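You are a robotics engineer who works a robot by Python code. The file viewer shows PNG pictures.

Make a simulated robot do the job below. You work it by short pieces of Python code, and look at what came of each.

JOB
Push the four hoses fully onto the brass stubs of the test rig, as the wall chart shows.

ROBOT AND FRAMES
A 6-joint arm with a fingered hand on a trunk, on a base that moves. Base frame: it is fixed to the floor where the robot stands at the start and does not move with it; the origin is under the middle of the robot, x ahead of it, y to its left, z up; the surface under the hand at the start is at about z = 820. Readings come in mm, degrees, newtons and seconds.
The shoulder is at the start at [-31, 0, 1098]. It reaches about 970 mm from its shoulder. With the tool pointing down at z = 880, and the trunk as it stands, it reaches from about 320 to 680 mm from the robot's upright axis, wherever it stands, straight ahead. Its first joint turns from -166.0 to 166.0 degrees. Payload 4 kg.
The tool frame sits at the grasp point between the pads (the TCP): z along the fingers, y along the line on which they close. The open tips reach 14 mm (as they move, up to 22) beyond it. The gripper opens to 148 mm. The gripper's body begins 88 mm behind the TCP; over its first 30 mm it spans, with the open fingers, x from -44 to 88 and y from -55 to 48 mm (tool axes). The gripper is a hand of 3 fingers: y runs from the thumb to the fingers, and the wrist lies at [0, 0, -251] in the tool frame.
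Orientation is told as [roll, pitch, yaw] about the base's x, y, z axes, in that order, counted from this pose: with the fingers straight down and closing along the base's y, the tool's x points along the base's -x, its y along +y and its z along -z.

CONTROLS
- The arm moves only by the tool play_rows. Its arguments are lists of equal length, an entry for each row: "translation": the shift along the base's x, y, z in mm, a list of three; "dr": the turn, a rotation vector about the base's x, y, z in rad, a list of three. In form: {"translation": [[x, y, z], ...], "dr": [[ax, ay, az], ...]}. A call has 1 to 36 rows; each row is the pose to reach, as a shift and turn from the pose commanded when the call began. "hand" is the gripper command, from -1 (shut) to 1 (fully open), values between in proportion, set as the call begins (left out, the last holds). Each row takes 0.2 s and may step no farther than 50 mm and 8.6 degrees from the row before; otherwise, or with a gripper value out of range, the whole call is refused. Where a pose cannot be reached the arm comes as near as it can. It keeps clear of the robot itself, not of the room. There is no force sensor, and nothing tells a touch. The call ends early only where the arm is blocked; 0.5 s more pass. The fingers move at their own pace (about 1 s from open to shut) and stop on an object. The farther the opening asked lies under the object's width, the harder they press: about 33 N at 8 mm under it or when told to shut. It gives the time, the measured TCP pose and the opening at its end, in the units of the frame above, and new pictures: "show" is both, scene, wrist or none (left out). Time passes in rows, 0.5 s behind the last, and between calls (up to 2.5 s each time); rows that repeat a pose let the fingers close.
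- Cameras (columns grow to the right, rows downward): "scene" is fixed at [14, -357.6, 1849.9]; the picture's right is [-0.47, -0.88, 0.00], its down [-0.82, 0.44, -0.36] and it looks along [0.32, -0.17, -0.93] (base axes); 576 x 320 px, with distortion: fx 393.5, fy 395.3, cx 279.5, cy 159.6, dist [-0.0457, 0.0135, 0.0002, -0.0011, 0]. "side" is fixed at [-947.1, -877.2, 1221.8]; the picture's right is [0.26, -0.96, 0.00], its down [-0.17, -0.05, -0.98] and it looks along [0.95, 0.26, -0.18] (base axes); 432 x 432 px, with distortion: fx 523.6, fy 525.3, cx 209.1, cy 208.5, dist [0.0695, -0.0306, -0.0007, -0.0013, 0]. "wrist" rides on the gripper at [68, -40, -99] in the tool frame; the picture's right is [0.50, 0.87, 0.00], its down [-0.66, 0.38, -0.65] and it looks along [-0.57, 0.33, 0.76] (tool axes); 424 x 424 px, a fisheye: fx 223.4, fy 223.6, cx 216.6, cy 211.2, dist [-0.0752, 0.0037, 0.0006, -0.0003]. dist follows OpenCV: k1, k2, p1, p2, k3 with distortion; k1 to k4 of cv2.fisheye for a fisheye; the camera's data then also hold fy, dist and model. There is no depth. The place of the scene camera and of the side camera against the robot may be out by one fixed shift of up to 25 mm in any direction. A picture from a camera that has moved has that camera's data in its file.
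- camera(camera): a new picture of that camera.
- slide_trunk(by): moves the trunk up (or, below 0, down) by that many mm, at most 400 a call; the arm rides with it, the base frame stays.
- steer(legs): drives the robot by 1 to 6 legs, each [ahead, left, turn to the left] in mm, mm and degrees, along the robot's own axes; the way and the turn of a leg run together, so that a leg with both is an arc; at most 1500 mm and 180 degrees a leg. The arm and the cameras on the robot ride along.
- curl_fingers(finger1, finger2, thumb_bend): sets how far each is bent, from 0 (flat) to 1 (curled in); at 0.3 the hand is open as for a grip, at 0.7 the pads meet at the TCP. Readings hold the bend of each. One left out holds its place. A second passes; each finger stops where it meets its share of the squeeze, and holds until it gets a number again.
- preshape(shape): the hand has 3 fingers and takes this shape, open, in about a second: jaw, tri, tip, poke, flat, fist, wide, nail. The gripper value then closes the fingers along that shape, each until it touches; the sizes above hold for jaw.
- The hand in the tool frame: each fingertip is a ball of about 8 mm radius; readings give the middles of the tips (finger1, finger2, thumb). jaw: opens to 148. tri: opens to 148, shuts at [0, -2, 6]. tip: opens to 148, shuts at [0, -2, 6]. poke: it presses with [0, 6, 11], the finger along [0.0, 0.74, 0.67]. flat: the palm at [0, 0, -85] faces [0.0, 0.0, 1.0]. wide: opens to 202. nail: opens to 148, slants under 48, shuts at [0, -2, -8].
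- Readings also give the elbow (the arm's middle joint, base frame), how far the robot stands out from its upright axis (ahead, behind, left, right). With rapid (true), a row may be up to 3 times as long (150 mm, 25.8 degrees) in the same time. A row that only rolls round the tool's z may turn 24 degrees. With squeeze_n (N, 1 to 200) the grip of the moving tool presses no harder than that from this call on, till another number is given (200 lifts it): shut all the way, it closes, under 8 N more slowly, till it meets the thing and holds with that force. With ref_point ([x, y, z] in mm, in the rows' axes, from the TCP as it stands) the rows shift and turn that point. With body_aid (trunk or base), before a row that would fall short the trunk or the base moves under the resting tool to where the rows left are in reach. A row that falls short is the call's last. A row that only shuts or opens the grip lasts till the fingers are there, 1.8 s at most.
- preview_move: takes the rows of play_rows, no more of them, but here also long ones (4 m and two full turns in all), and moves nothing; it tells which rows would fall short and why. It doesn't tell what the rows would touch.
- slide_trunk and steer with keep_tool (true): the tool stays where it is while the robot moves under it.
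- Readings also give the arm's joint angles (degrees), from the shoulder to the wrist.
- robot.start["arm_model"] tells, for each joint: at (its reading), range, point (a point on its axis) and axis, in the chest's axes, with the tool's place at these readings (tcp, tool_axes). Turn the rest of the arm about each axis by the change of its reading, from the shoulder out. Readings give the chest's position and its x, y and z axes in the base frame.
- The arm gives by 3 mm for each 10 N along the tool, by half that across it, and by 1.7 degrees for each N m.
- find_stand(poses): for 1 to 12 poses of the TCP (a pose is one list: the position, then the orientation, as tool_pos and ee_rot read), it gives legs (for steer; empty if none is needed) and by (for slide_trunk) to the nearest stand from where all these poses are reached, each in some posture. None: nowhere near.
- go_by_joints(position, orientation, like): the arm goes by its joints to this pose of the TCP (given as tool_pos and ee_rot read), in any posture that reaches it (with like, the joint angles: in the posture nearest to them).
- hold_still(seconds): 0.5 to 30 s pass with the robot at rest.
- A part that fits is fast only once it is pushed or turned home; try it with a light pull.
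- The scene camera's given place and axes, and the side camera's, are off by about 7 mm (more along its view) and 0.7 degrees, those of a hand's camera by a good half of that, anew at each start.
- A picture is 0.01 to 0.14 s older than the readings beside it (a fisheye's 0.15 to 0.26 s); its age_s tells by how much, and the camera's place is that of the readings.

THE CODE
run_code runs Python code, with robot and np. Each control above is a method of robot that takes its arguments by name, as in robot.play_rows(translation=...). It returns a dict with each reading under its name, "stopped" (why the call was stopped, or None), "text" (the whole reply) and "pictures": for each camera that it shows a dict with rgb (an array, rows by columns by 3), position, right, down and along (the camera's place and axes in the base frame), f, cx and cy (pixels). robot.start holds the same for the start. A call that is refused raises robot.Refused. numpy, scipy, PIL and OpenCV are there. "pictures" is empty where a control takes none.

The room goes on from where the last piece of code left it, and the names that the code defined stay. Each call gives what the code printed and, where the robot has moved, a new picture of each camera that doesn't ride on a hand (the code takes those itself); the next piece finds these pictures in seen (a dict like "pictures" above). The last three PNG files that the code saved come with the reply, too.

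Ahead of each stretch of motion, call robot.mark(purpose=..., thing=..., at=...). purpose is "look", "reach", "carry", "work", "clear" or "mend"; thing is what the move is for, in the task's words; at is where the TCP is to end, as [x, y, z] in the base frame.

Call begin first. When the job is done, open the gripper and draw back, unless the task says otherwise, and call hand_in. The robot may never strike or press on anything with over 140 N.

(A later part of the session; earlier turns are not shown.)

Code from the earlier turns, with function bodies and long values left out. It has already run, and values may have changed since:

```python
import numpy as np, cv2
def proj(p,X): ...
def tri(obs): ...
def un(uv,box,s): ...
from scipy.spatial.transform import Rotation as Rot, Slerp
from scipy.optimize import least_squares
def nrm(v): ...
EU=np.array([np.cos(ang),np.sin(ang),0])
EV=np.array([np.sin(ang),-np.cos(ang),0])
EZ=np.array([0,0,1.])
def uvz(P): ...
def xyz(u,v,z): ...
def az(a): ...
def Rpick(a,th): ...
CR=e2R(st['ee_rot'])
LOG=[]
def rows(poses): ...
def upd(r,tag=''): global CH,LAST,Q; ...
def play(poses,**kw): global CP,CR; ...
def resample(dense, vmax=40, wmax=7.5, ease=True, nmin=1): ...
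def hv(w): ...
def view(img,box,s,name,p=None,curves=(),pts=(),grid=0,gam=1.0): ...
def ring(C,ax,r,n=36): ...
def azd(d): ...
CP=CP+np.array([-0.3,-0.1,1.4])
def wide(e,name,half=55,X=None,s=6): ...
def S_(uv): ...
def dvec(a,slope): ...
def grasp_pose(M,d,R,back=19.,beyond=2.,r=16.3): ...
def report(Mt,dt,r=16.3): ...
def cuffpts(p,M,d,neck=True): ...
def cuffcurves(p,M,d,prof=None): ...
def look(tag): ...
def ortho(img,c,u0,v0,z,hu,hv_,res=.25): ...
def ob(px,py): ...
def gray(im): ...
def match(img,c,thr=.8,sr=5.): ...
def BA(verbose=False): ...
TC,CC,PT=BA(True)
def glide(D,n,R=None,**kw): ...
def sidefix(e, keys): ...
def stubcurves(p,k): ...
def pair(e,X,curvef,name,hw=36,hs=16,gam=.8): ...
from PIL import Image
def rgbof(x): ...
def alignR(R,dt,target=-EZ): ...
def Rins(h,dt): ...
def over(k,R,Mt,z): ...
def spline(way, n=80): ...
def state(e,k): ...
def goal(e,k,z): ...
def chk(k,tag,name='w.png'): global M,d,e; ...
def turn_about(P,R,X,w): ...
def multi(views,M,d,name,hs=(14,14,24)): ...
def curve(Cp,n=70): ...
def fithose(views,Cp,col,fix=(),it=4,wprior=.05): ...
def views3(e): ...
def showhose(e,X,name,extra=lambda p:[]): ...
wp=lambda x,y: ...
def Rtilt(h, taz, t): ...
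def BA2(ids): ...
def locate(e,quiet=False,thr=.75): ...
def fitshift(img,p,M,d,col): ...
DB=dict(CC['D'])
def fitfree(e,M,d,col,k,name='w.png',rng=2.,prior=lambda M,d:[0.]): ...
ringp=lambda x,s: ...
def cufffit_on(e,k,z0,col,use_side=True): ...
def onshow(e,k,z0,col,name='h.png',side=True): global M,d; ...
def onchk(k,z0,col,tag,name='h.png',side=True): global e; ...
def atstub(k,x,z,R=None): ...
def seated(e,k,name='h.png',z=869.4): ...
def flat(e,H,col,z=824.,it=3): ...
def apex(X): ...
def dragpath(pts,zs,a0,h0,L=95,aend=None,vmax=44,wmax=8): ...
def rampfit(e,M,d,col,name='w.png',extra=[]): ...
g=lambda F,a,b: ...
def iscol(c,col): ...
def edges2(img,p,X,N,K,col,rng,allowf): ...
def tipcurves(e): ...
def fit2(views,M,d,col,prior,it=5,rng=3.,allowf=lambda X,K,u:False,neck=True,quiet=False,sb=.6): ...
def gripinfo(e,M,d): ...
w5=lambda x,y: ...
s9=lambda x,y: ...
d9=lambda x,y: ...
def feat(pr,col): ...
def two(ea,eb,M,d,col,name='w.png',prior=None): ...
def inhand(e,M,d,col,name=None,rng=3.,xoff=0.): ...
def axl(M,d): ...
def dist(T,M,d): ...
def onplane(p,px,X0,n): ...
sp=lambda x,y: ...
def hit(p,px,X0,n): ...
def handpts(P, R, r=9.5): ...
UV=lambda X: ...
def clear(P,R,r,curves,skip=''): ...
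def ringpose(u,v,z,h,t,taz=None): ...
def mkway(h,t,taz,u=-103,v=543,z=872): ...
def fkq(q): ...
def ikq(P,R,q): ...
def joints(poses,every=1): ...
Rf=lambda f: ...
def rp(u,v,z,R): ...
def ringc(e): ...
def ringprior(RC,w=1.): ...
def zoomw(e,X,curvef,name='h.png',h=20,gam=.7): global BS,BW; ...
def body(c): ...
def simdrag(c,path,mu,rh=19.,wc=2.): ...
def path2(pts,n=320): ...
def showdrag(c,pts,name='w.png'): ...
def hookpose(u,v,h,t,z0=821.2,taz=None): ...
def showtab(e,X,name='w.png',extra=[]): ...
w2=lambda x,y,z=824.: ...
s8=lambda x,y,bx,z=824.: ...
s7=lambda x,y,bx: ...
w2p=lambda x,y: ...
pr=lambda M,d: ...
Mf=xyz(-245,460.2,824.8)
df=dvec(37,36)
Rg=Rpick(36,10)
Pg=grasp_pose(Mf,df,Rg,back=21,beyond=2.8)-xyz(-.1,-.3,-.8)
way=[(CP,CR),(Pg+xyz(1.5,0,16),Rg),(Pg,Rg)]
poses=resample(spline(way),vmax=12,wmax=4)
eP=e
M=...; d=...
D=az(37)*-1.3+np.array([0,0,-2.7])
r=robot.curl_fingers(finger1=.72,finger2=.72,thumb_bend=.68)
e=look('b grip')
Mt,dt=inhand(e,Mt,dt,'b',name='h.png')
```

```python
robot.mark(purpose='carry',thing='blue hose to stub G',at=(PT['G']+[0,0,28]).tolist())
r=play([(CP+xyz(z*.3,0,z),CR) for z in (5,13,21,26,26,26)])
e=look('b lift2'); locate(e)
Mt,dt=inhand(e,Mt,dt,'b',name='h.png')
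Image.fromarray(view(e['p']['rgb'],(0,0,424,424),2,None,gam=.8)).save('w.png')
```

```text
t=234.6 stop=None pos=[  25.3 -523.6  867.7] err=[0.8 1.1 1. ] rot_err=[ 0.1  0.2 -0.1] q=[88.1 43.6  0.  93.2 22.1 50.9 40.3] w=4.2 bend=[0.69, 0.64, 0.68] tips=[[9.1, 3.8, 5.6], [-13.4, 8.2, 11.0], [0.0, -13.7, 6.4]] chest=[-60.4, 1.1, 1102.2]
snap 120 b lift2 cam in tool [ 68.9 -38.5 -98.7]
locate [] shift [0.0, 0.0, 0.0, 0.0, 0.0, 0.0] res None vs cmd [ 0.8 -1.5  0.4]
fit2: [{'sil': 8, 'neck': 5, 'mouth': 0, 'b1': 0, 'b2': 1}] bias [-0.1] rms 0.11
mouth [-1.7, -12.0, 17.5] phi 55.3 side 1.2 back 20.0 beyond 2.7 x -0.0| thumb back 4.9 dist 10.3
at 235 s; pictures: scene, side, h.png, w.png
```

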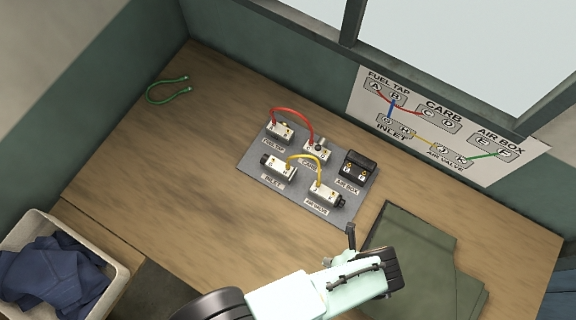

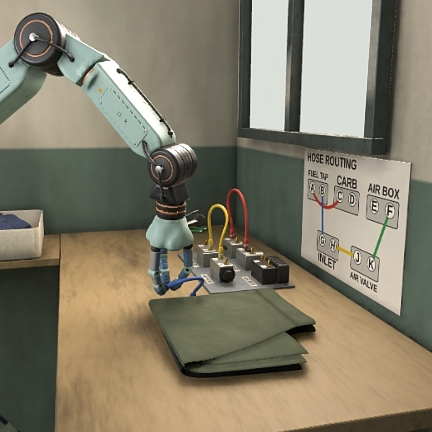

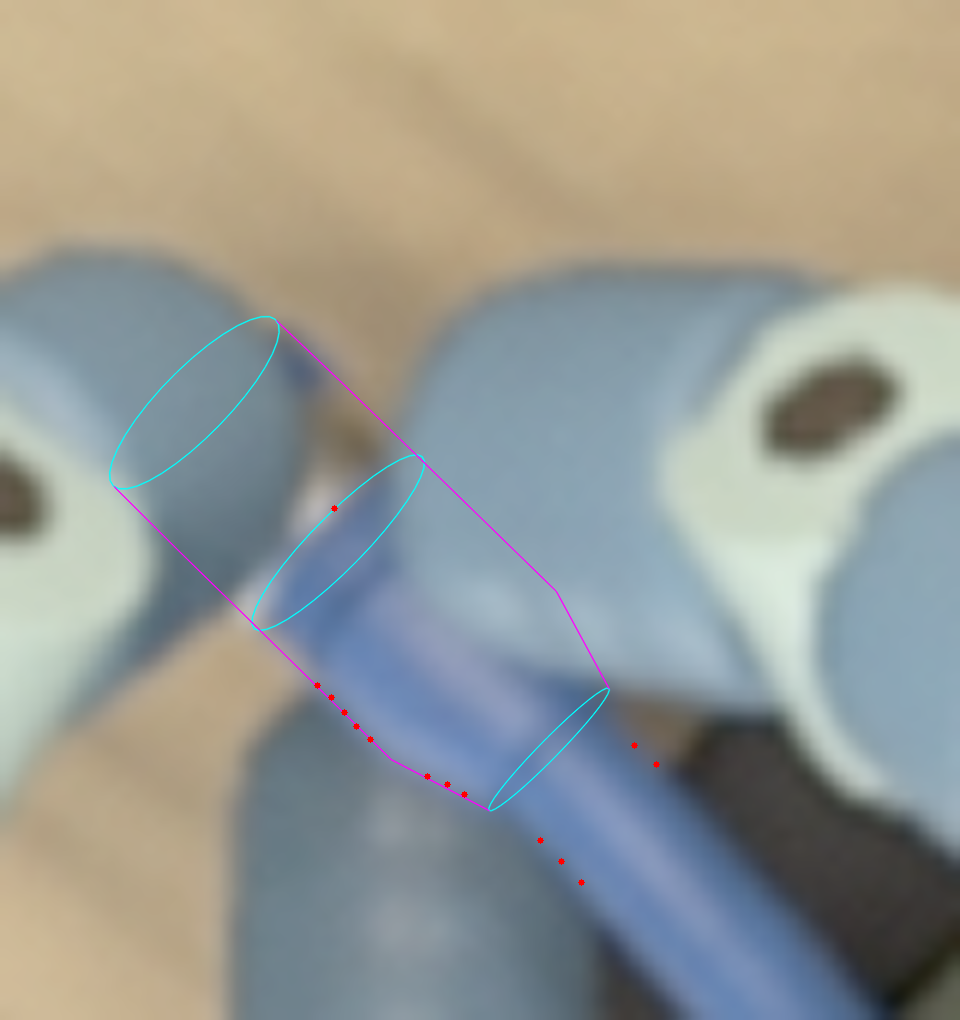

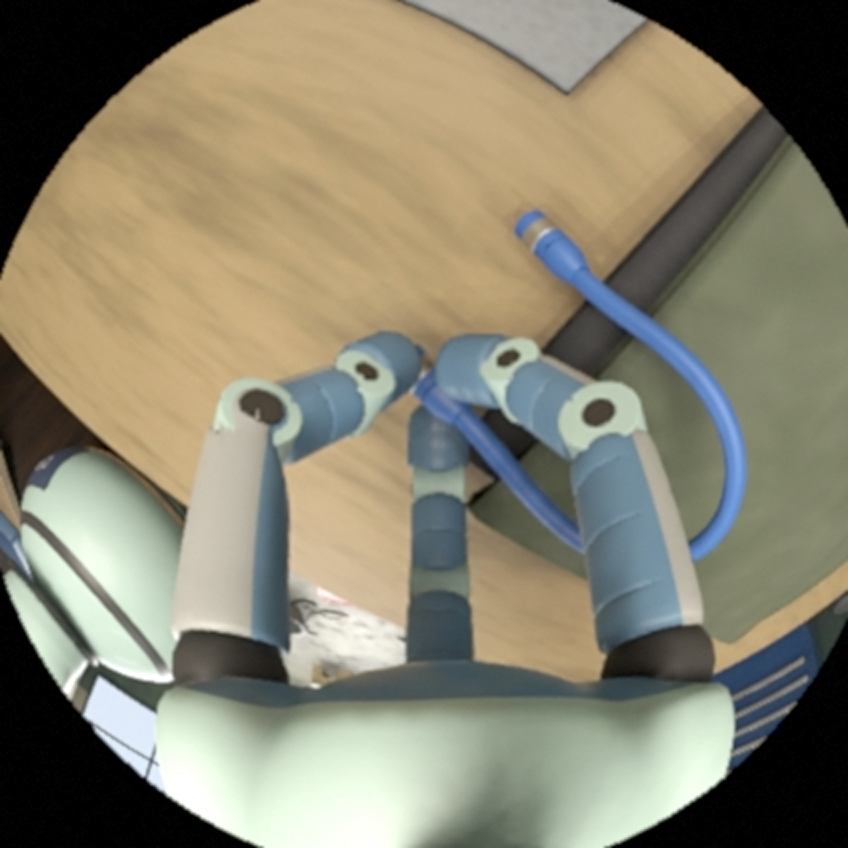

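```python
ph=np.radians(51); dt=nrm([0.02,-np.sin(ph),np.cos(ph)]); Mt=np.array([-1.7,-11.0,18.3])
Xy=curve([xyz(-12.5,621,870),xyz(-12.5,621,900),xyz(-11,620,935),xyz(-22,622,968),xyz(-50,634,983),xyz(-80,644,965),xyz(-96,632,930),xyz(-102,621,900),xyz(-102,620.5,870)])
eB=LOG[108]; 
Cpy,Xy2=fithose([(eB['S']['rgb'],CC['S']),(eB['D']['rgb'],DB)],[xyz(-12.5,621,900),xyz(-11,620,935),xyz(-22,622,968),xyz(-50,634,983),xyz(-80,644,965),xyz(-96,632,930),xyz(-102,621,900)],'y',fix=(0,6),wprior=.15)
print([uvz(c).round(0).tolist() for c in Cpy])
Cpr,XR2=fithose([(e['S']['rgb'],CC['S']),(eB['D']['rgb'],DB)],[xyz(-31,710.4,900),xyz(-33,712,950),xyz(-12,713,1000),xyz(27,713,1015),xyz(66,713,1000),xyz(86,712,950),xyz(84,710,900)],'r',fix=(0,6),wprior=.15)
print([uvz(c).round(0).tolist() for c in Cpr])
ims=[]
for img,p in ((eB['S']['rgb'],CC['S']),(eB['D']['rgb'],DB)):
    c=proj(p,xyz(-10,670,940)); bx=(int(c[0])-50,int(c[1])-50,int(c[0])+50,int(c[1])+50); ims.append(view(img,bx,7,None,p,[(Xy2,1),(XR2,1)],gam=.8))
Image.fromarray(np.hstack(ims)).save('w.png')
RG=Rins(100,dt); PG=over('G',RG,Mt,896)
sl=Slerp([0,1],Rot.from_matrix([CR,RG])); Rf=lambda f:sl(f).as_matrix()
way=[(CP,CR),(xyz(-215,468,905),Rf(.12)),(xyz(-110,485,935),Rf(.48)),(xyz(5,535,938),Rf(.86)),(PG+xyz(0,-10,10),RG),(PG,RG)]
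poses=resample(spline(way),vmax=36,wmax=7.5)
for (P,R),q in zip(poses,joints(poses)): print(uvz(P+R@Mt).round(0),q.round(0),clear(P,R,12,{'y':Xy2,'r':XR2},'G'))
print(clear(PG-[0,0,20],RG,12,{'y':Xy2,'r':XR2},'G'))
tt,dd=rows(poses+[(PG-[0,0,22],RG)]); print(robot.preview_move(translation=tt,dr=dd)['text'])
```

```text
hose fit [60, 34] rms 0.12 length 220
[[-13.0, 621.0, 900.0], [-13.0, 617.0, 934.0], [-20.0, 618.0, 969.0], [-49.0, 635.0, 984.0], [-80.0, 645.0, 962.0], [-94.0, 630.0, 931.0], [-102.0, 621.0, 900.0]]
hose fit [70, 46] rms 0.23 length 285
[[-31.0, 710.0, 900.0], [-27.0, 711.0, 949.0], [-11.0, 710.0, 988.0], [26.0, 709.0, 1006.0], [64.0, 697.0, 1003.0], [85.0, 702.0, 947.0], [84.0, 710.0, 900.0]]
[-230.  460.  860.] [87. 42. 95. 22. 50. 40.] {'y': (141, 'cam'), 'r': (240, 'cam'), 'rig': (34, 'f20', 'plate')}
[-214.  463.  879.] [85. 37. 99. 20. 46. 39.] {'y': (136, 'cam'), 'r': (228, 'cam'), 'rig': (53, 'f20', 'plate')}
[-194.  466.  893.] [ 82.  32. 103.  18.  41.  39.] {'y': (131, 'cam'), 'r': (215, 'cam'), 'rig': (69, 'f20', 'plate')}
[-174.  470.  901.] [ 78.  28. 108.  16.  35.  39.] {'y': (126, 'cam'), 'r': (206, 'cam'), 'rig': (77, 'th0', 'plate')}
[-151.  474.  907.] [ 74.  25. 112.  12.  28.  41.] {'y': (119, 'cam'), 'r': (201, 'cam'), 'rig': (83, 'th0', 'plate')}
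[-126.  479.  911.] [ 69.  22. 116.   5.  22.  46.] {'y': (115, 'f11'), 'r': (199, 'cam'), 'rig': (88, 'th0', 'plate')}
[-100.  485.  915.] [ 64.  20. 119.  -8.  17.  58.] {'y': (109, 'f11'), 'r': (197, 'f12'), 'rig': (90, 'th0', 'plate')}
[-73. 492. 917.] [ 59.  19. 122. -30.  13.  79.] {'y': (98, 'f12'), 'r': (186, 'f12'), 'rig': (92, 'th0', 'plate')}
[-48. 502. 918.] [ 54.  19. 123. -61.  13. 108.] {'y': (85, 'f11'), 'r': (178, 'f11'), 'rig': (93, 'th0', 'plate')}
[-24. 514. 918.] [ 49.  20. 124. -85.  16. 130.] {'y': (74, 'f11'), 'r': (169, 'f11'), 'rig': (92, 'f10', 'inlet')}
[ -4. 531. 917.] [  46.   22.  123. -100.   20.  143.] {'y': (66, 'f10'), 'r': (153, 'f11'), 'rig': (82, 'f10', 'inlet')}
[ 14. 556. 916.] [  43.   25.  120. -105.   24.  146.] {'y': (51, 'f10'), 'r': (128, 'f11'), 'rig': (65, 'th0', 'inlet')}
[ 26. 588. 912.] [  42.   28.  116. -109.   26.  146.] {'y': (31, 'f20'), 'r': (97, 'f11'), 'rig': (46, 'th0', 'inlet')}
[ 31. 613. 905.] [  42.   32.  113. -116.   28.  149.] {'y': (20, 'f21'), 'r': (76, 'f11'), 'rig': (35, 'th0', 'tG')}
[ 31. 621. 896.] [  42.   34.  111. -116.   28.  149.] {'y': (16, 'f21'), 'r': (71, 'f11'), 'rig': (25, 'th0', 'cG')}
{'y': (16, 'f21'), 'r': (74, 'f11'), 'rig': (5, 'th1', 'inlet')}
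every row is in reach
fingertips at the last pose, as now bent (base frame): [[358.0, -513.0, 892.0], [337.0, -524.0, 893.0], [348.0, -505.0, 878.0]]
at 235 s; pictures: scene, side, w.png
```

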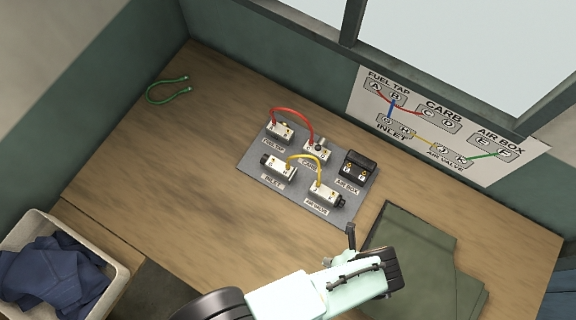

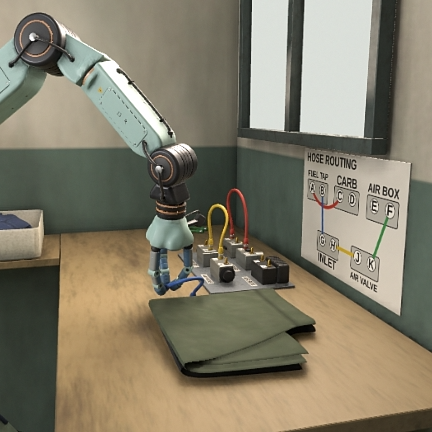

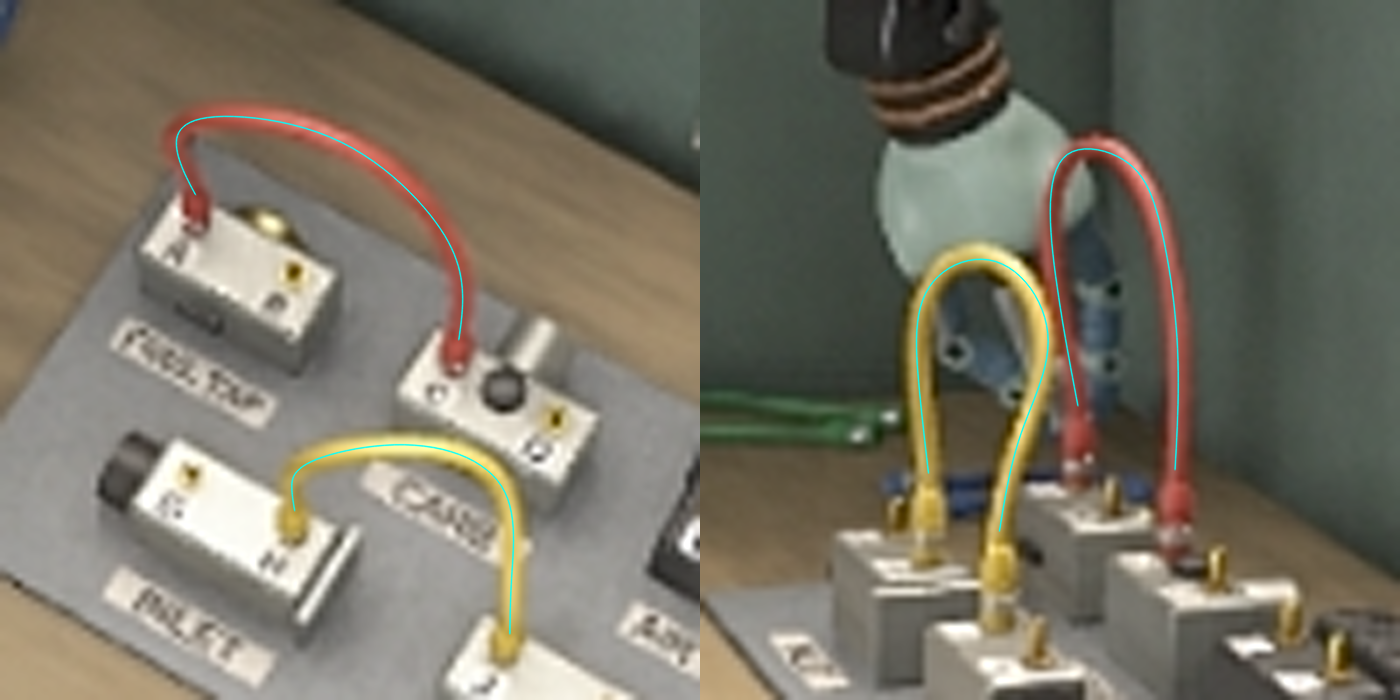

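```python
XR=np.vstack([xyz(-30.5,710.4,870),xyz(-30.5,710.4,885),XR2,xyz(84,710,885),xyz(84,710,870)]); XY=np.vstack([xyz(-12.5,621,870),xyz(-12.5,621,885),Xy2,xyz(-102,620.5,885),xyz(-102,620.5,870)])
way=[(CP,CR),(xyz(-215,468,905),Rtilt(42,200,3)),(xyz(-110,485,935),Rtilt(64,55,23)),(xyz(5,535,938),Rtilt(90,88,44)),(PG+xyz(0,-10,10),RG),(PG,RG)]
poses=resample(spline(way),vmax=36,wmax=7.5)
print(joints(poses).round(0).astype(int).tolist())
tt,dd=rows(poses); txt=robot.preview_move(translation=tt,dr=dd)['text']; print(txt); assert txt.startswith('every')
robot.mark(purpose='carry',thing='blue hose to stub G',at=PG.tolist())
r=play(poses+[poses[-1]]*2)
e=look('b hoverG'); locate(e)
Mt,dt=inhand(e,Mt,dt,'b'); M,d=state(e,'G')
zoomw(e,M-d*4,lambda p:cuffcurves(p,M,d)+stubcurves(p,'G'),h=30)
wide(e,'wd.png',45,PT['G']+[0,0,30],7)
Image.fromarray(e['p']['rgb']).resize((1060,1060),Image.BICUBIC).save('full.png')
```

```text
[[87, 42, 94, 21, 50, 41], [85, 38, 97, 18, 48, 42], [81, 34, 101, 13, 44, 45], [77, 30, 104, 7, 40, 50], [72, 28, 107, -1, 37, 56], [67, 26, 109, -10, 34, 64], [62, 24, 111, -21, 33, 74], [57, 23, 114, -32, 30, 83], [53, 22, 117, -44, 27, 94], [49, 21, 119, -58, 26, 106], [45, 22, 120, -73, 26, 119], [43, 23, 120, -87, 27, 131], [42, 26, 118, -96, 27, 137], [42, 29, 115, -105, 27, 142], [42, 32, 113, -116, 28, 149], [42, 34, 111, -116, 28, 149]]
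every row is in reach
fingertips at the last pose, as now bent (base frame): [[358.0, -513.0, 914.0], [337.0, -524.0, 915.0], [348.0, -505.0, 900.0]]
t=238.4 stop=None pos=[ 349.6 -507.8  915.1] err=[ 1.7  0.2 -0.9] rot_err=[-0.   0.2 -0.2] q=[  42.    33.8    0.   110.8 -115.    28.1  148.3] w=4.2 bend=[0.69, 0.64, 0.68] tips=[[9.1, 3.8, 5.6], [-13.4, 8.2, 11.0], [0.0, -13.7, 6.4]] chest=[-60.4, 1.2, 1102.2]
snap 121 b hoverG cam in tool [  67.8  -37.7 -100.8]
locate ['tA', 'l1'] shift [-0.69, -0.93, 1.55, -0.01, -0.01, -0.02] res 0.06 vs cmd [ 0.6 -0.4  1.6]
fit2: [{'sil': 9, 'neck': 3, 'mouth': 0, 'b1': 0, 'b2': 0}] bias [0.] rms 0.25
mouth [-2.1, -11.1, 22.6] phi 42.3 side 0.1 back 22.1 beyond 3.1 x -0.0| thumb back 10.2 dist 13.0
mouth-stub [-1.09, 2.44, 13.12] z 894.8 dir [-0.074, 0.134, -0.988]
BW (175, 149, 235, 209) s 10 BS (196, 222, 216, 242) s 30
S box (228, 110) s 7
D box (161, 184) s 7
at 239 s; pictures: scene, side, h.png, wd.png, full.png
```

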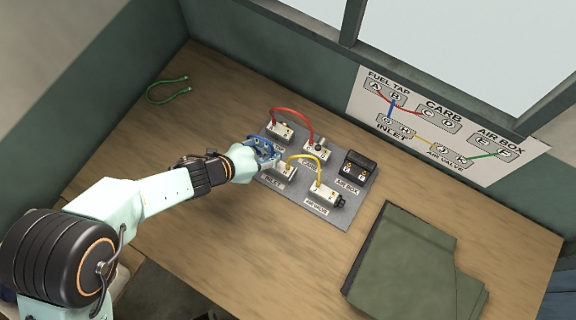

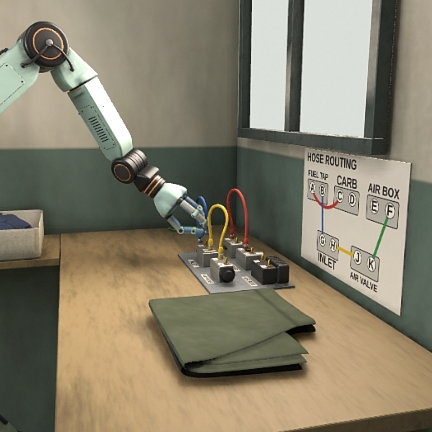

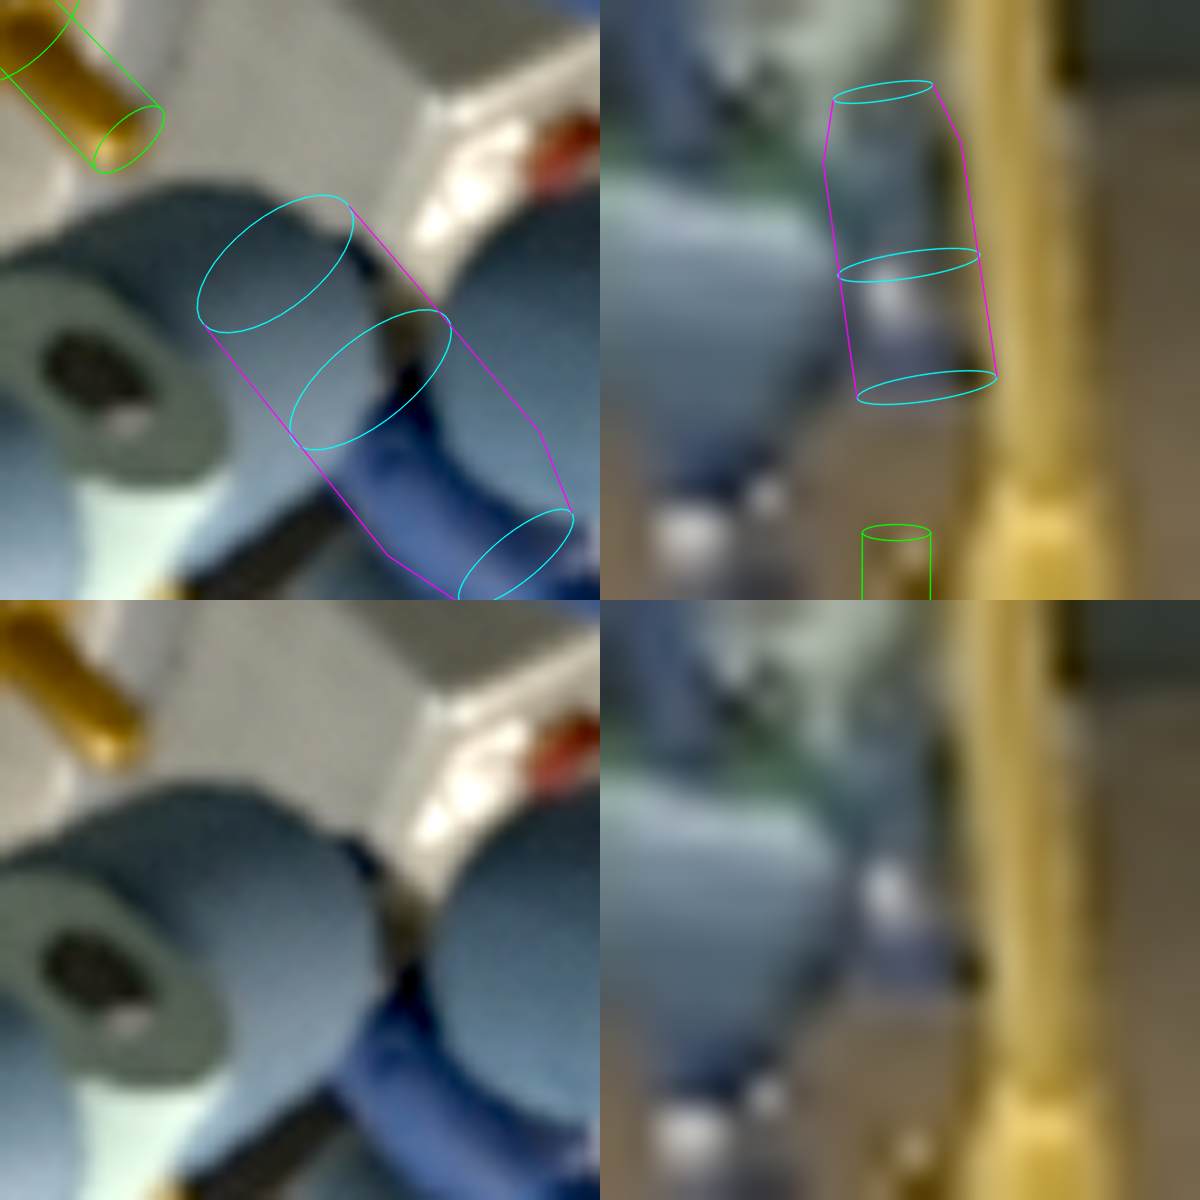

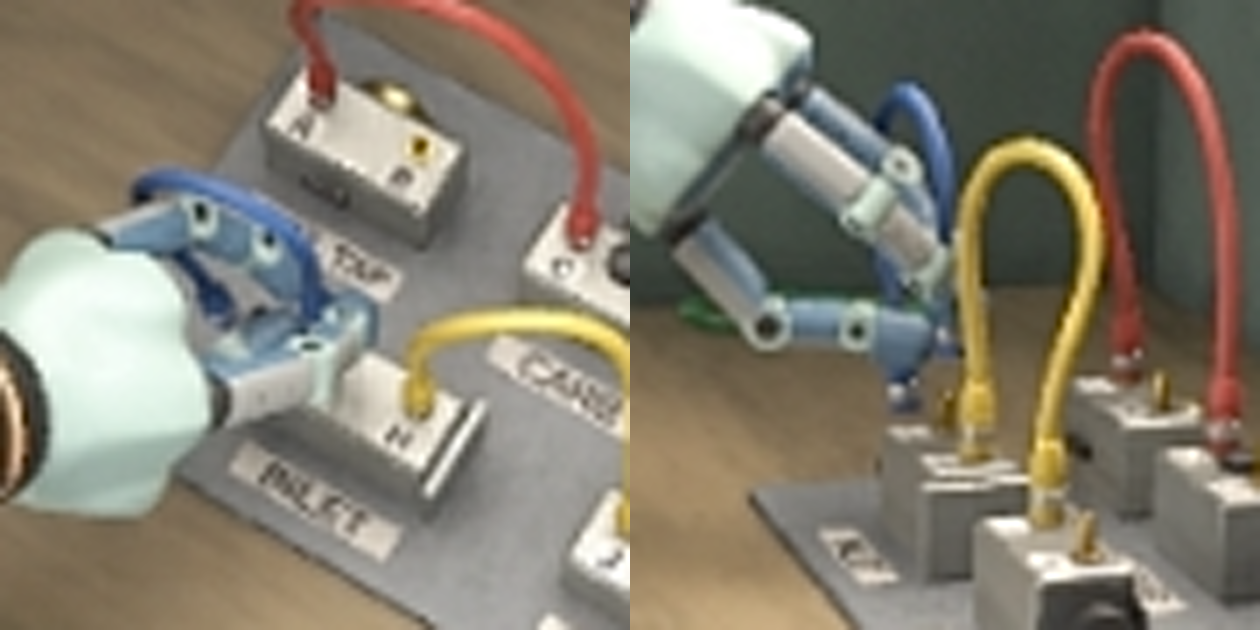

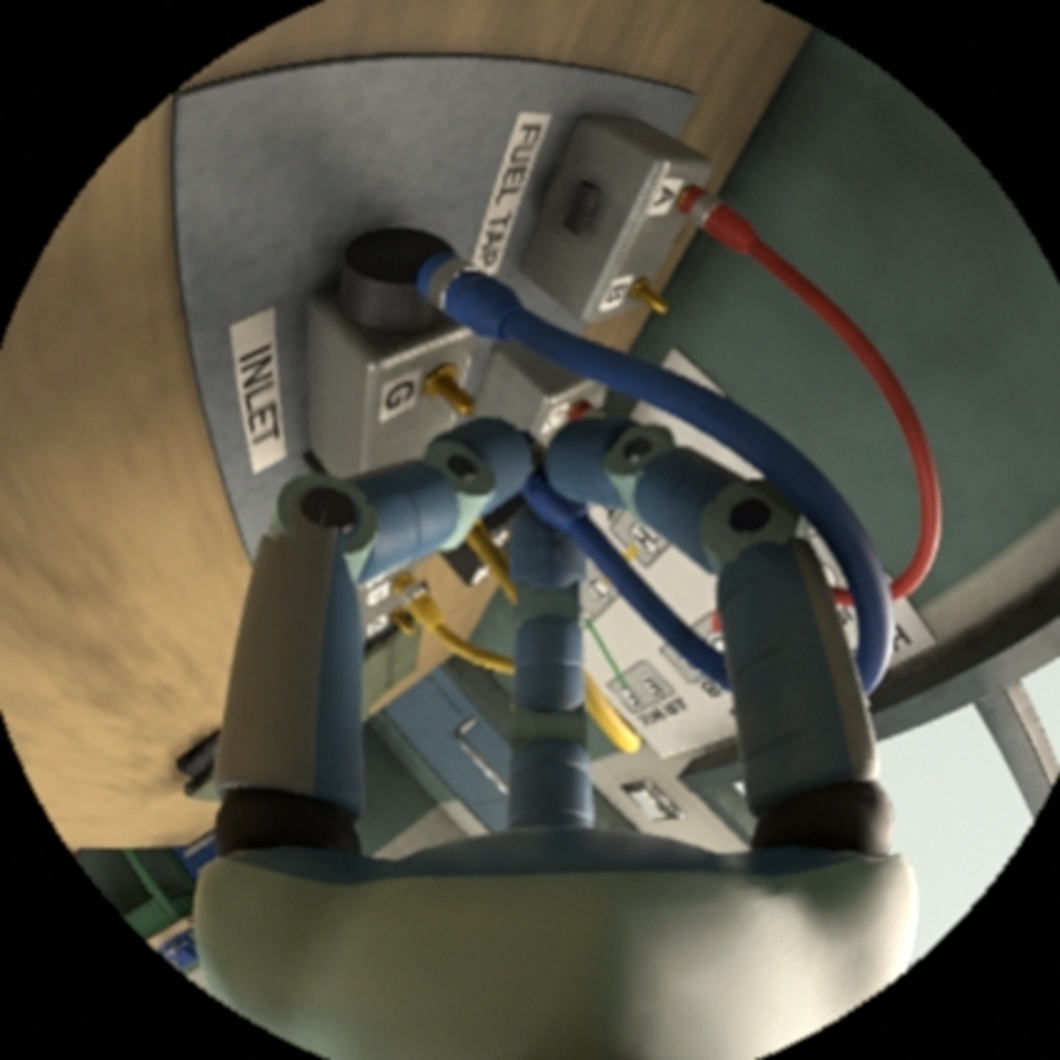

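```python
def stretch(img,box,lo=.5,hi=97):
    c=img[box[1]:box[3],box[0]:box[2]].astype(float); a,b=np.percentile(c,lo),np.percentile(c,hi)
    return np.clip((img.astype(float)-a)/(b-a)*255,0,255).astype(np.uint8)
bx=(195,160,255,230)
ims=[view(stretch(l['p']['rgb'],bx),bx,12,None,gam=.7) for l in (LOG[120],e)]
Image.fromarray(np.hstack(ims)).save('w.png')
bs=(196,222,216,248)
Image.fromarray(np.hstack([view(stretch(l['D']['rgb'],bs,1,99),bs,30,None,DB,stubcurves(DB,'G'),gam=.9) for l in (LOG[120],e)])).save('h.png')
```

```text
at 239 s; pictures: w.png, h.png
```

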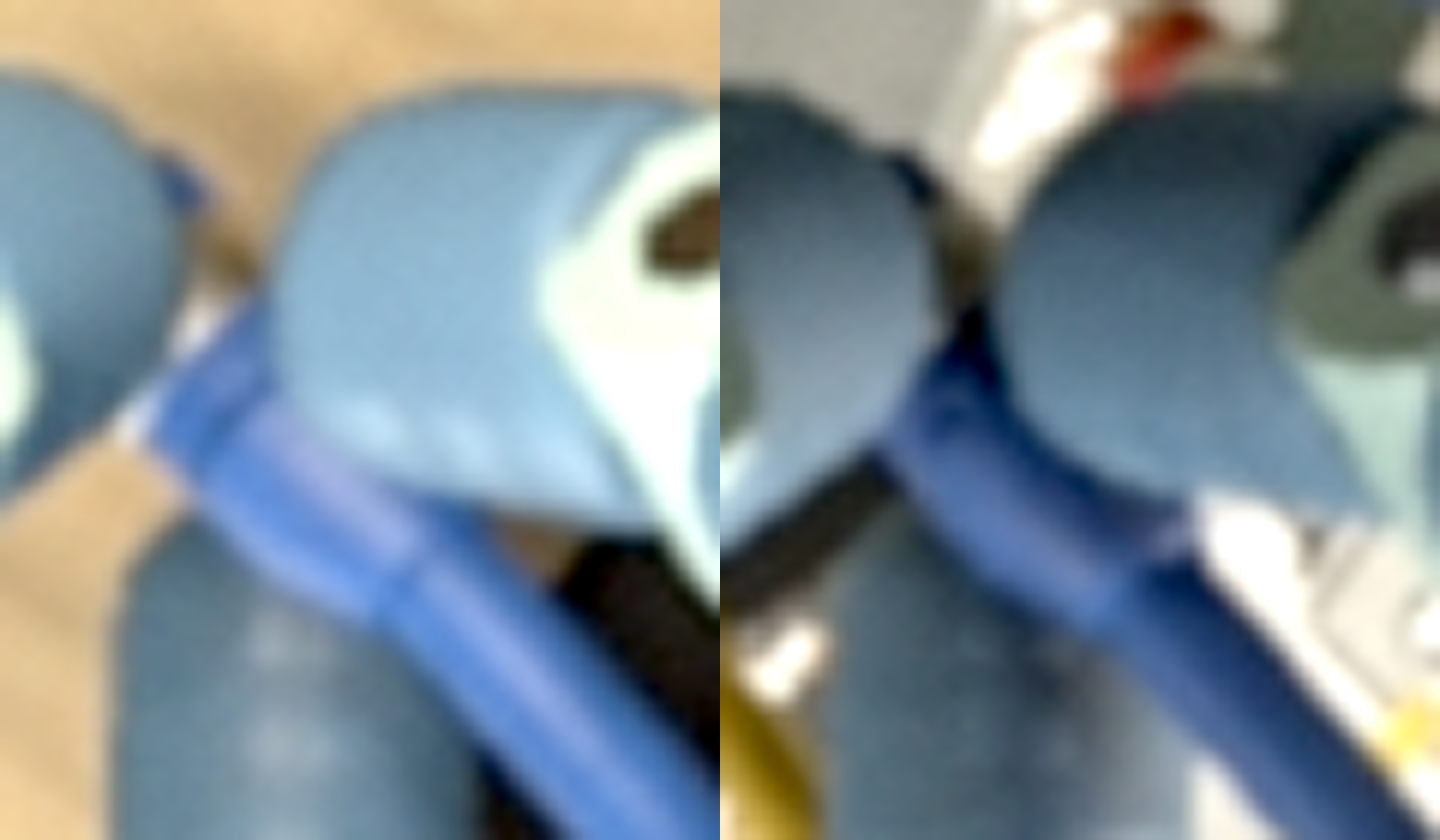

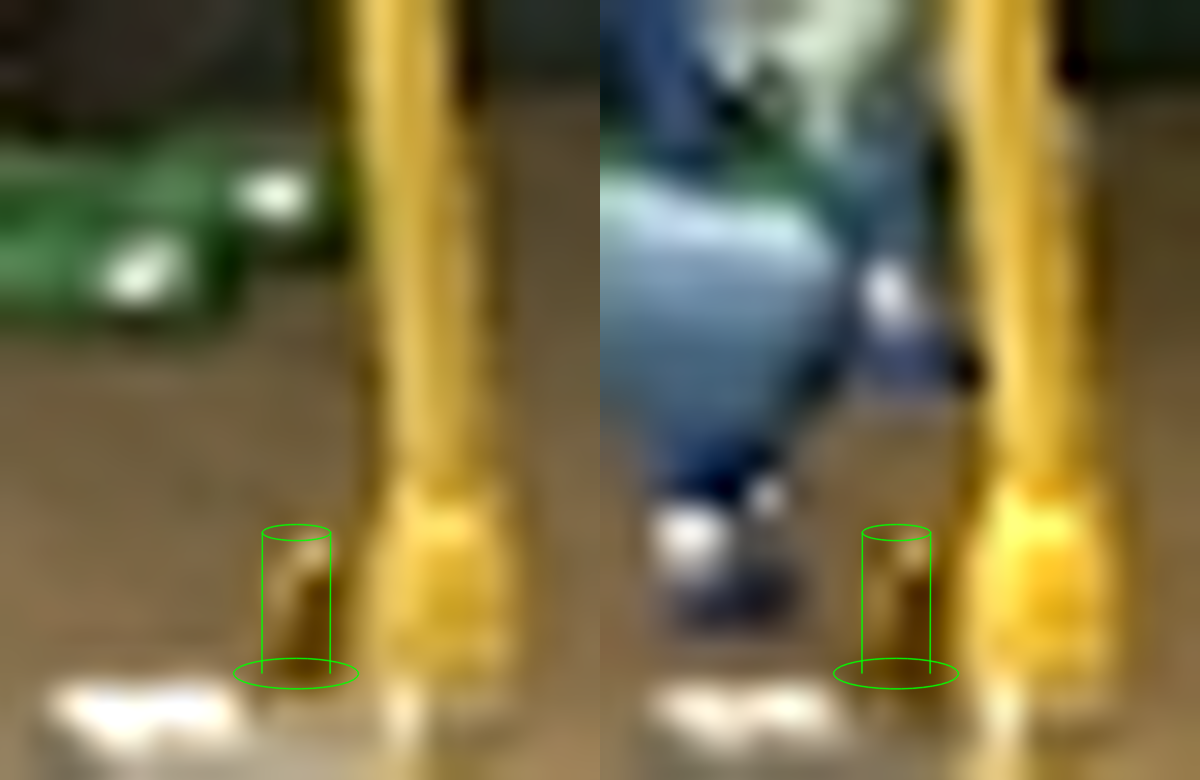

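```python
def cdist(p,C,q):
    u=proj(p,C); a=u[:-1]; b=u[1:]; t=np.clip(((q-a)*(b-a)).sum(1)/(((b-a)**2).sum(1)+1e-9),0,1); D=np.linalg.norm(a+(b-a)*t[:,None]-q,axis=1); i=D.argmin()
    return D[i]*np.sign((b[i]-a[i])[0]*(q-a[i])[1]-(b[i]-a[i])[1]*(q-a[i])[0])
def manfit(obs,M,d,prior=lambda M,d:[0.]):
    # obs: (cam, px, kind, sigma); kind: 'sil' | ('ring',l,r) | ('ax',l)
    M=np.array(M,float); d=nrm(d); a=nrm(np.cross(d,[.3,.5,.8])); b=np.cross(d,a)
    mk=lambda x:(M+x[:3],nrm(d+a*x[3]/30+b*x[4]/30))
    def f(x):
        Mx,dx=mk(x); r=[]
        for p,q,kind,sg in obs:
            if kind=='sil':
                ds=[cdist(p,c,q) for c in cuffcurves(p,Mx,dx)[3:]]; r.append(min(ds,key=abs)/sg)
            elif kind[0]=='ring': r.append(cdist(p,ring(Mx-dx*kind[1],dx,kind[2]),q)/sg)
            else: r+=list((proj(p,Mx-dx*kind[1])-q)/sg)
        return np.r_[r,prior(Mx,dx),x*.05]
    s=least_squares(f,np.zeros(5)); Mx,dx=mk(s.x); C=np.linalg.inv(s.jac.T@s.jac)[:3,:3]; B=np.array([EU,EV,EZ])
    print('res',s.fun[:-5].round(1).tolist(),'sd uvz',np.sqrt(np.diag(B@C@B.T)).round(1)); return Mx,dx
# camera pose pinned on stub G itself
pw=lambda x,y:un((x,y),(195,160),12); ps=lambda x,y:un((x-600,y),bs,30)
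cam=e['cam']
obs=[(cam,pw(x+7,y+5),'sil',.4) for x,y in ((143,443),(190,500),(238,558))]+[(cam,pw(215,186),'sil',.4),(cam,pw(268,238),'sil',.6)]
obs+=[(cam,pw(178,150),('ring',0,6.2),.5),(cam,pw(208,352),('ring',11,6.3),.5),(cam,pw(245,310),('ring',11,6.3),.5),(cam,pw(422,572),('ring',26.5,4.4),.5),(cam,pw(385,630),('ring',26.5,4.4),.7)]
obs+=[(DB,ps(914,385),('ax',0),.3)]
TW=e['P']+e['tips']@e['R'].T
prc=lambda M,d:[(dist(TW[0],M,d)-12.3)/1.,(dist(TW[1],M,d)-12.3)/1.,(dist(TW[2],M,d)-12.5)/1.]
dist=lambda T,M,d:np.linalg.norm((T-M)-d*((T-M)@d))
M,d=manfit(obs,M,d,prc); print('mouth-stub',uvz(M)-uvz(PT['G']),'lean',np.round(-np.degrees(np.arcsin([d@EU,d@EV])),1)); gripinfo(e,e['R'].T@(M-e['P']),e['R'].T@d)
zoomw(e,M-d*4,lambda p:cuffcurves(p,M,d)+stubcurves(p,'G'),h=30)
```

```text
res [-0.7, 0.0, 0.8, 0.1, -0.3, 0.3, 0.8, -0.7, 0.9, 0.1, -0.6, -2.7, 0.4, -1.3, 0.5] sd uvz [0.6 0.5 0.3]
mouth-stub [-1.1  0.8 15.6] lean [-0.6 -0.1]
mouth [-2.7, -10.2, 19.8] phi 51.1 side 1.9 back 19.8 beyond 1.2 x -1.2| thumb back 5.6 dist 13.0
BW (176, 152, 236, 212) s 10 BS (195, 222, 215, 242) s 30
at 239 s; pictures: h.png
```

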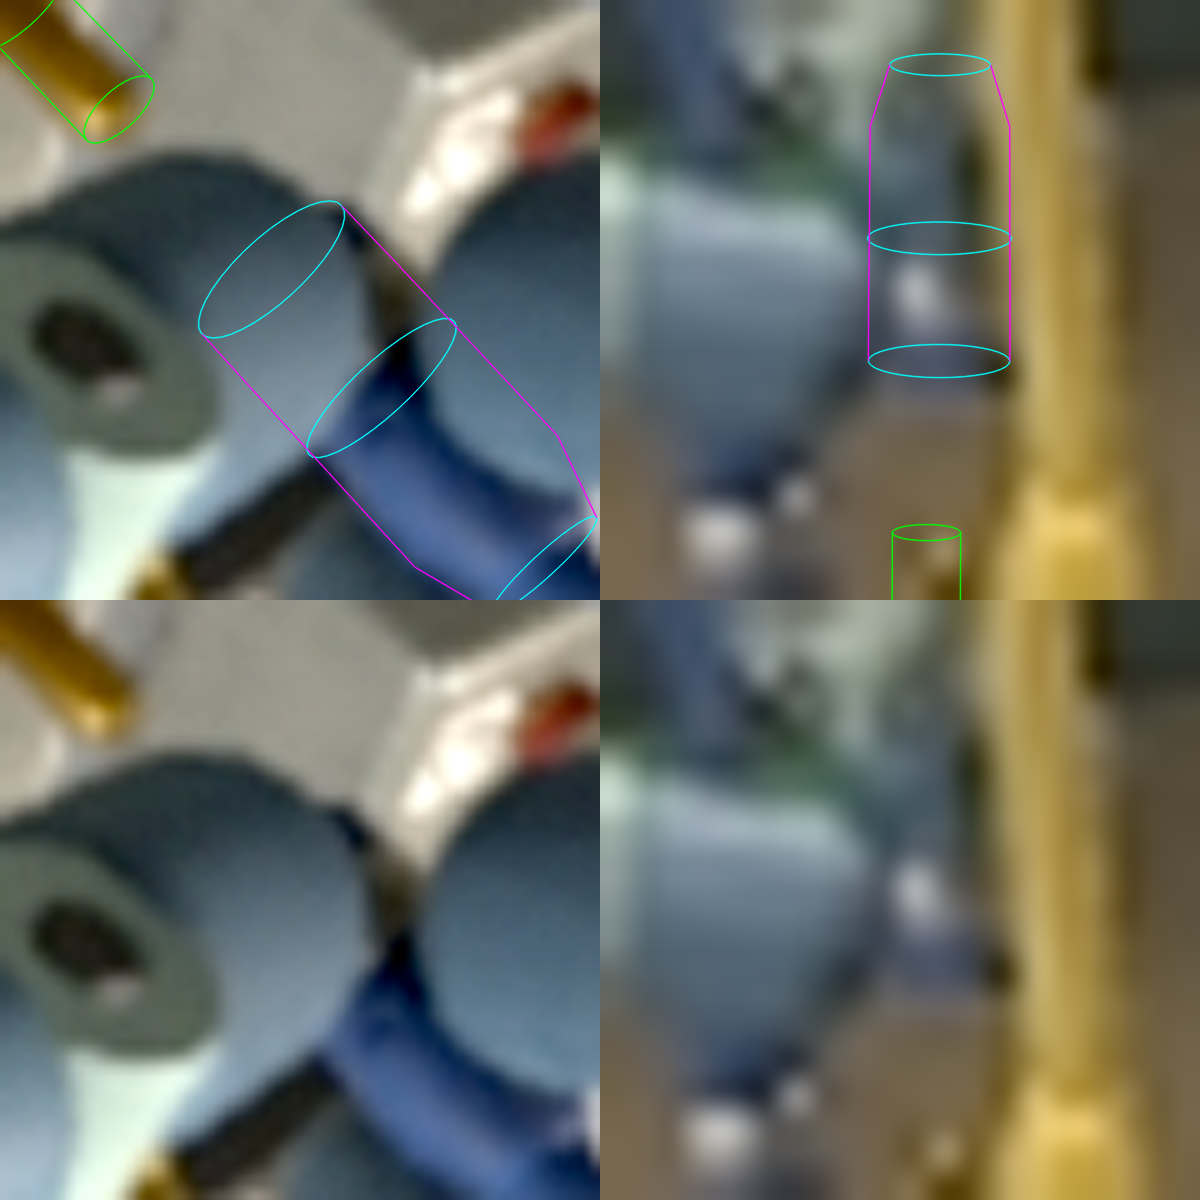

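```python
Xf,res=tri([(cam,wp(447,281)),(DB,ps(718,540))]); print('free band',uvz(Xf),res)
M=M+xyz(.2,.25,-1); Mt=e['R'].T@(M-e['P']); dt=e['R'].T@d
D=goal(e,'G',M[2]); print(uvz(D))
robot.mark(purpose='work',thing='blue hose onto stub G',at=(CP+D+[0,0,-18]).tolist())
P0=CP.copy()
r=play([(P0+D*f+[0,0,-z],CR) for f,z in ((.6,4),(1,8.5),(1,12),(1,14),(1,16),(1,17.5),(1,17.5),(1,17.5))])
e=look('b G1'); locate(e); M,d=state(e,'G')
zoomw(e,M-d*6,lambda p:cuffcurves(p,M,d)+stubcurves(p,'G'),h=30)
```

```text
free band [ 68.7 613.7 871.7] [array([2.1, 0.4]), array([-0.3,  0.3])]
[ 0.9 -1.1  0. ]
t=240.4 stop=None pos=[ 349.6 -506.6  899.5] err=[1.5 0.1 1. ] rot_err=[-0.   0.2 -0.2] q=[  41.7   35.9    0.   110.8 -118.1   29.2  152.1] w=4.2 bend=[0.69, 0.64, 0.68] tips=[[9.1, 3.8, 5.6], [-13.4, 8.2, 11.0], [0.0, -13.7, 6.4]] chest=[-60.4, 1.3, 1102.2]
snap 122 b G1 cam in tool [  67.   -40.5 -100.5]
locate ['tA', 'l1'] shift [-0.71, -0.58, 0.82, -0.01, -0.01, -0.02] res 0.07 vs cmd [ 0.3 -1.3  1.5]
mouth-stub [-0.27, -0.93, -2.93] z 878.8 dir [0.01, 0.003, -1.0]
BW (178, 153, 238, 213) s 10 BS (195, 228, 215, 248) s 30
at 241 s; pictures: scene, side, h.png
```

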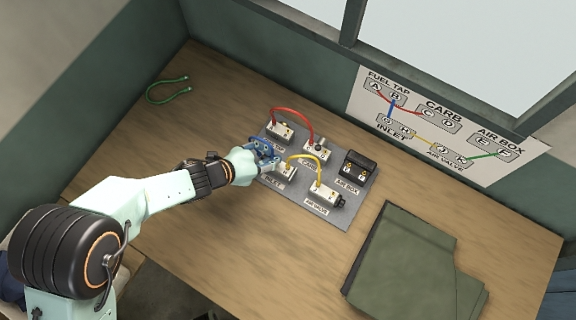

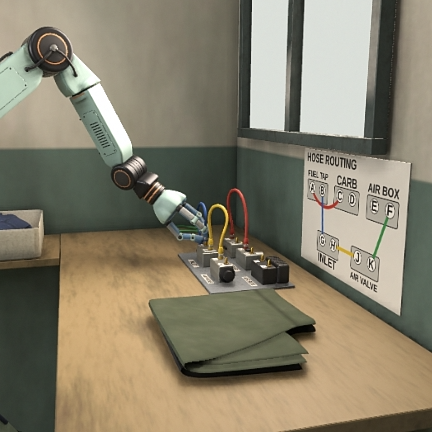

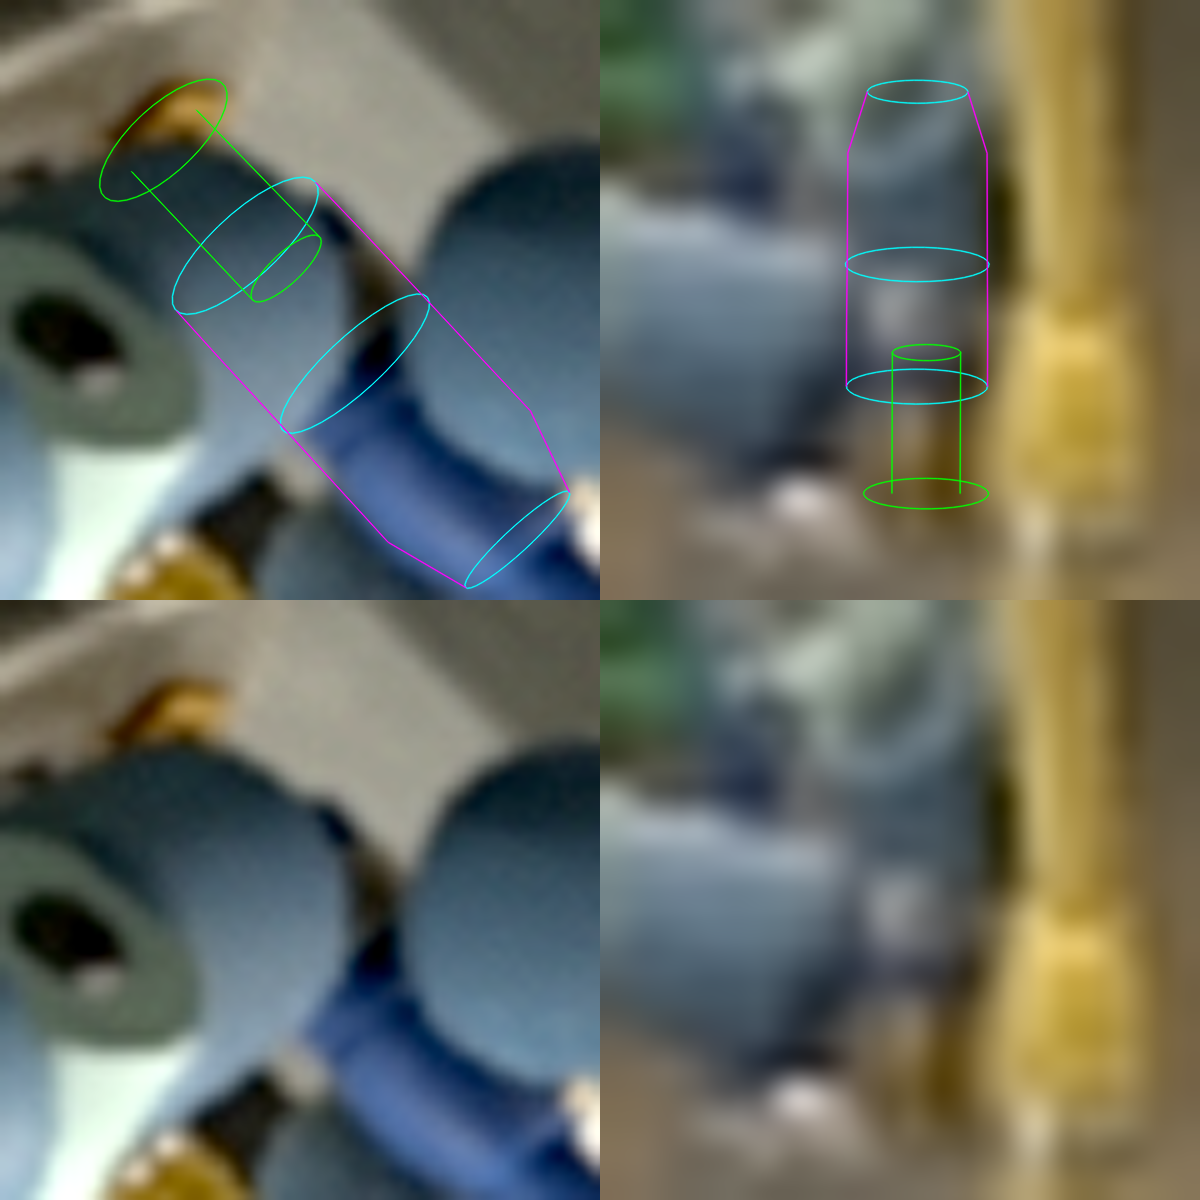

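```python
P0=CP.copy(); D=xyz(.1,.9,0)
r=play([(P0+D*f+[0,0,-z],CR) for f,z in ((.7,2),(1,4),(1,5),(1,5),(1,5))])
e=look('b G2'); locate(e); M,d=state(e,'G')
zoomw(e,M-d*6,lambda p:cuffcurves(p,M,d)+stubcurves(p,'G'),h=30)
wide(e,'wd.png',45,PT['G']+[0,0,30],7)
Image.fromarray(e['p']['rgb']).resize((1060,1060),Image.BICUBIC).save('full.png')
```

```text
t=241.8 stop=None pos=[ 350.4 -505.9  893.8] err=[1.7 1.5 0.3] rot_err=[-0.   0.2 -0.2] q=[  41.5   36.6    0.   110.6 -118.7   29.5  152.9] w=2.7 bend=[0.68, 0.62, 0.68] tips=[[8.7, 5.5, 7.4], [-12.9, 11.5, 11.6], [-0.4, -10.3, 5.3]] chest=[-60.5, 1.5, 1102.1]
snap 123 b G2 cam in tool [ 67.3 -39.6 -99.5]
locate ['tA', 'l1'] shift [-1.05, -1.0, 1.42, -0.01, -0.01, -0.02] res 0.11 vs cmd [ 0.8 -1.7  1.5]
mouth-stub [0.33, -0.43, -7.91] z 873.8 dir [0.01, 0.004, -1.0]
BW (178, 153, 238, 213) s 10 BS (195, 229, 215, 249) s 30
S box (228, 110) s 7
D box (161, 184) s 7
at 242 s; pictures: scene, side, h.png, wd.png, full.png
```

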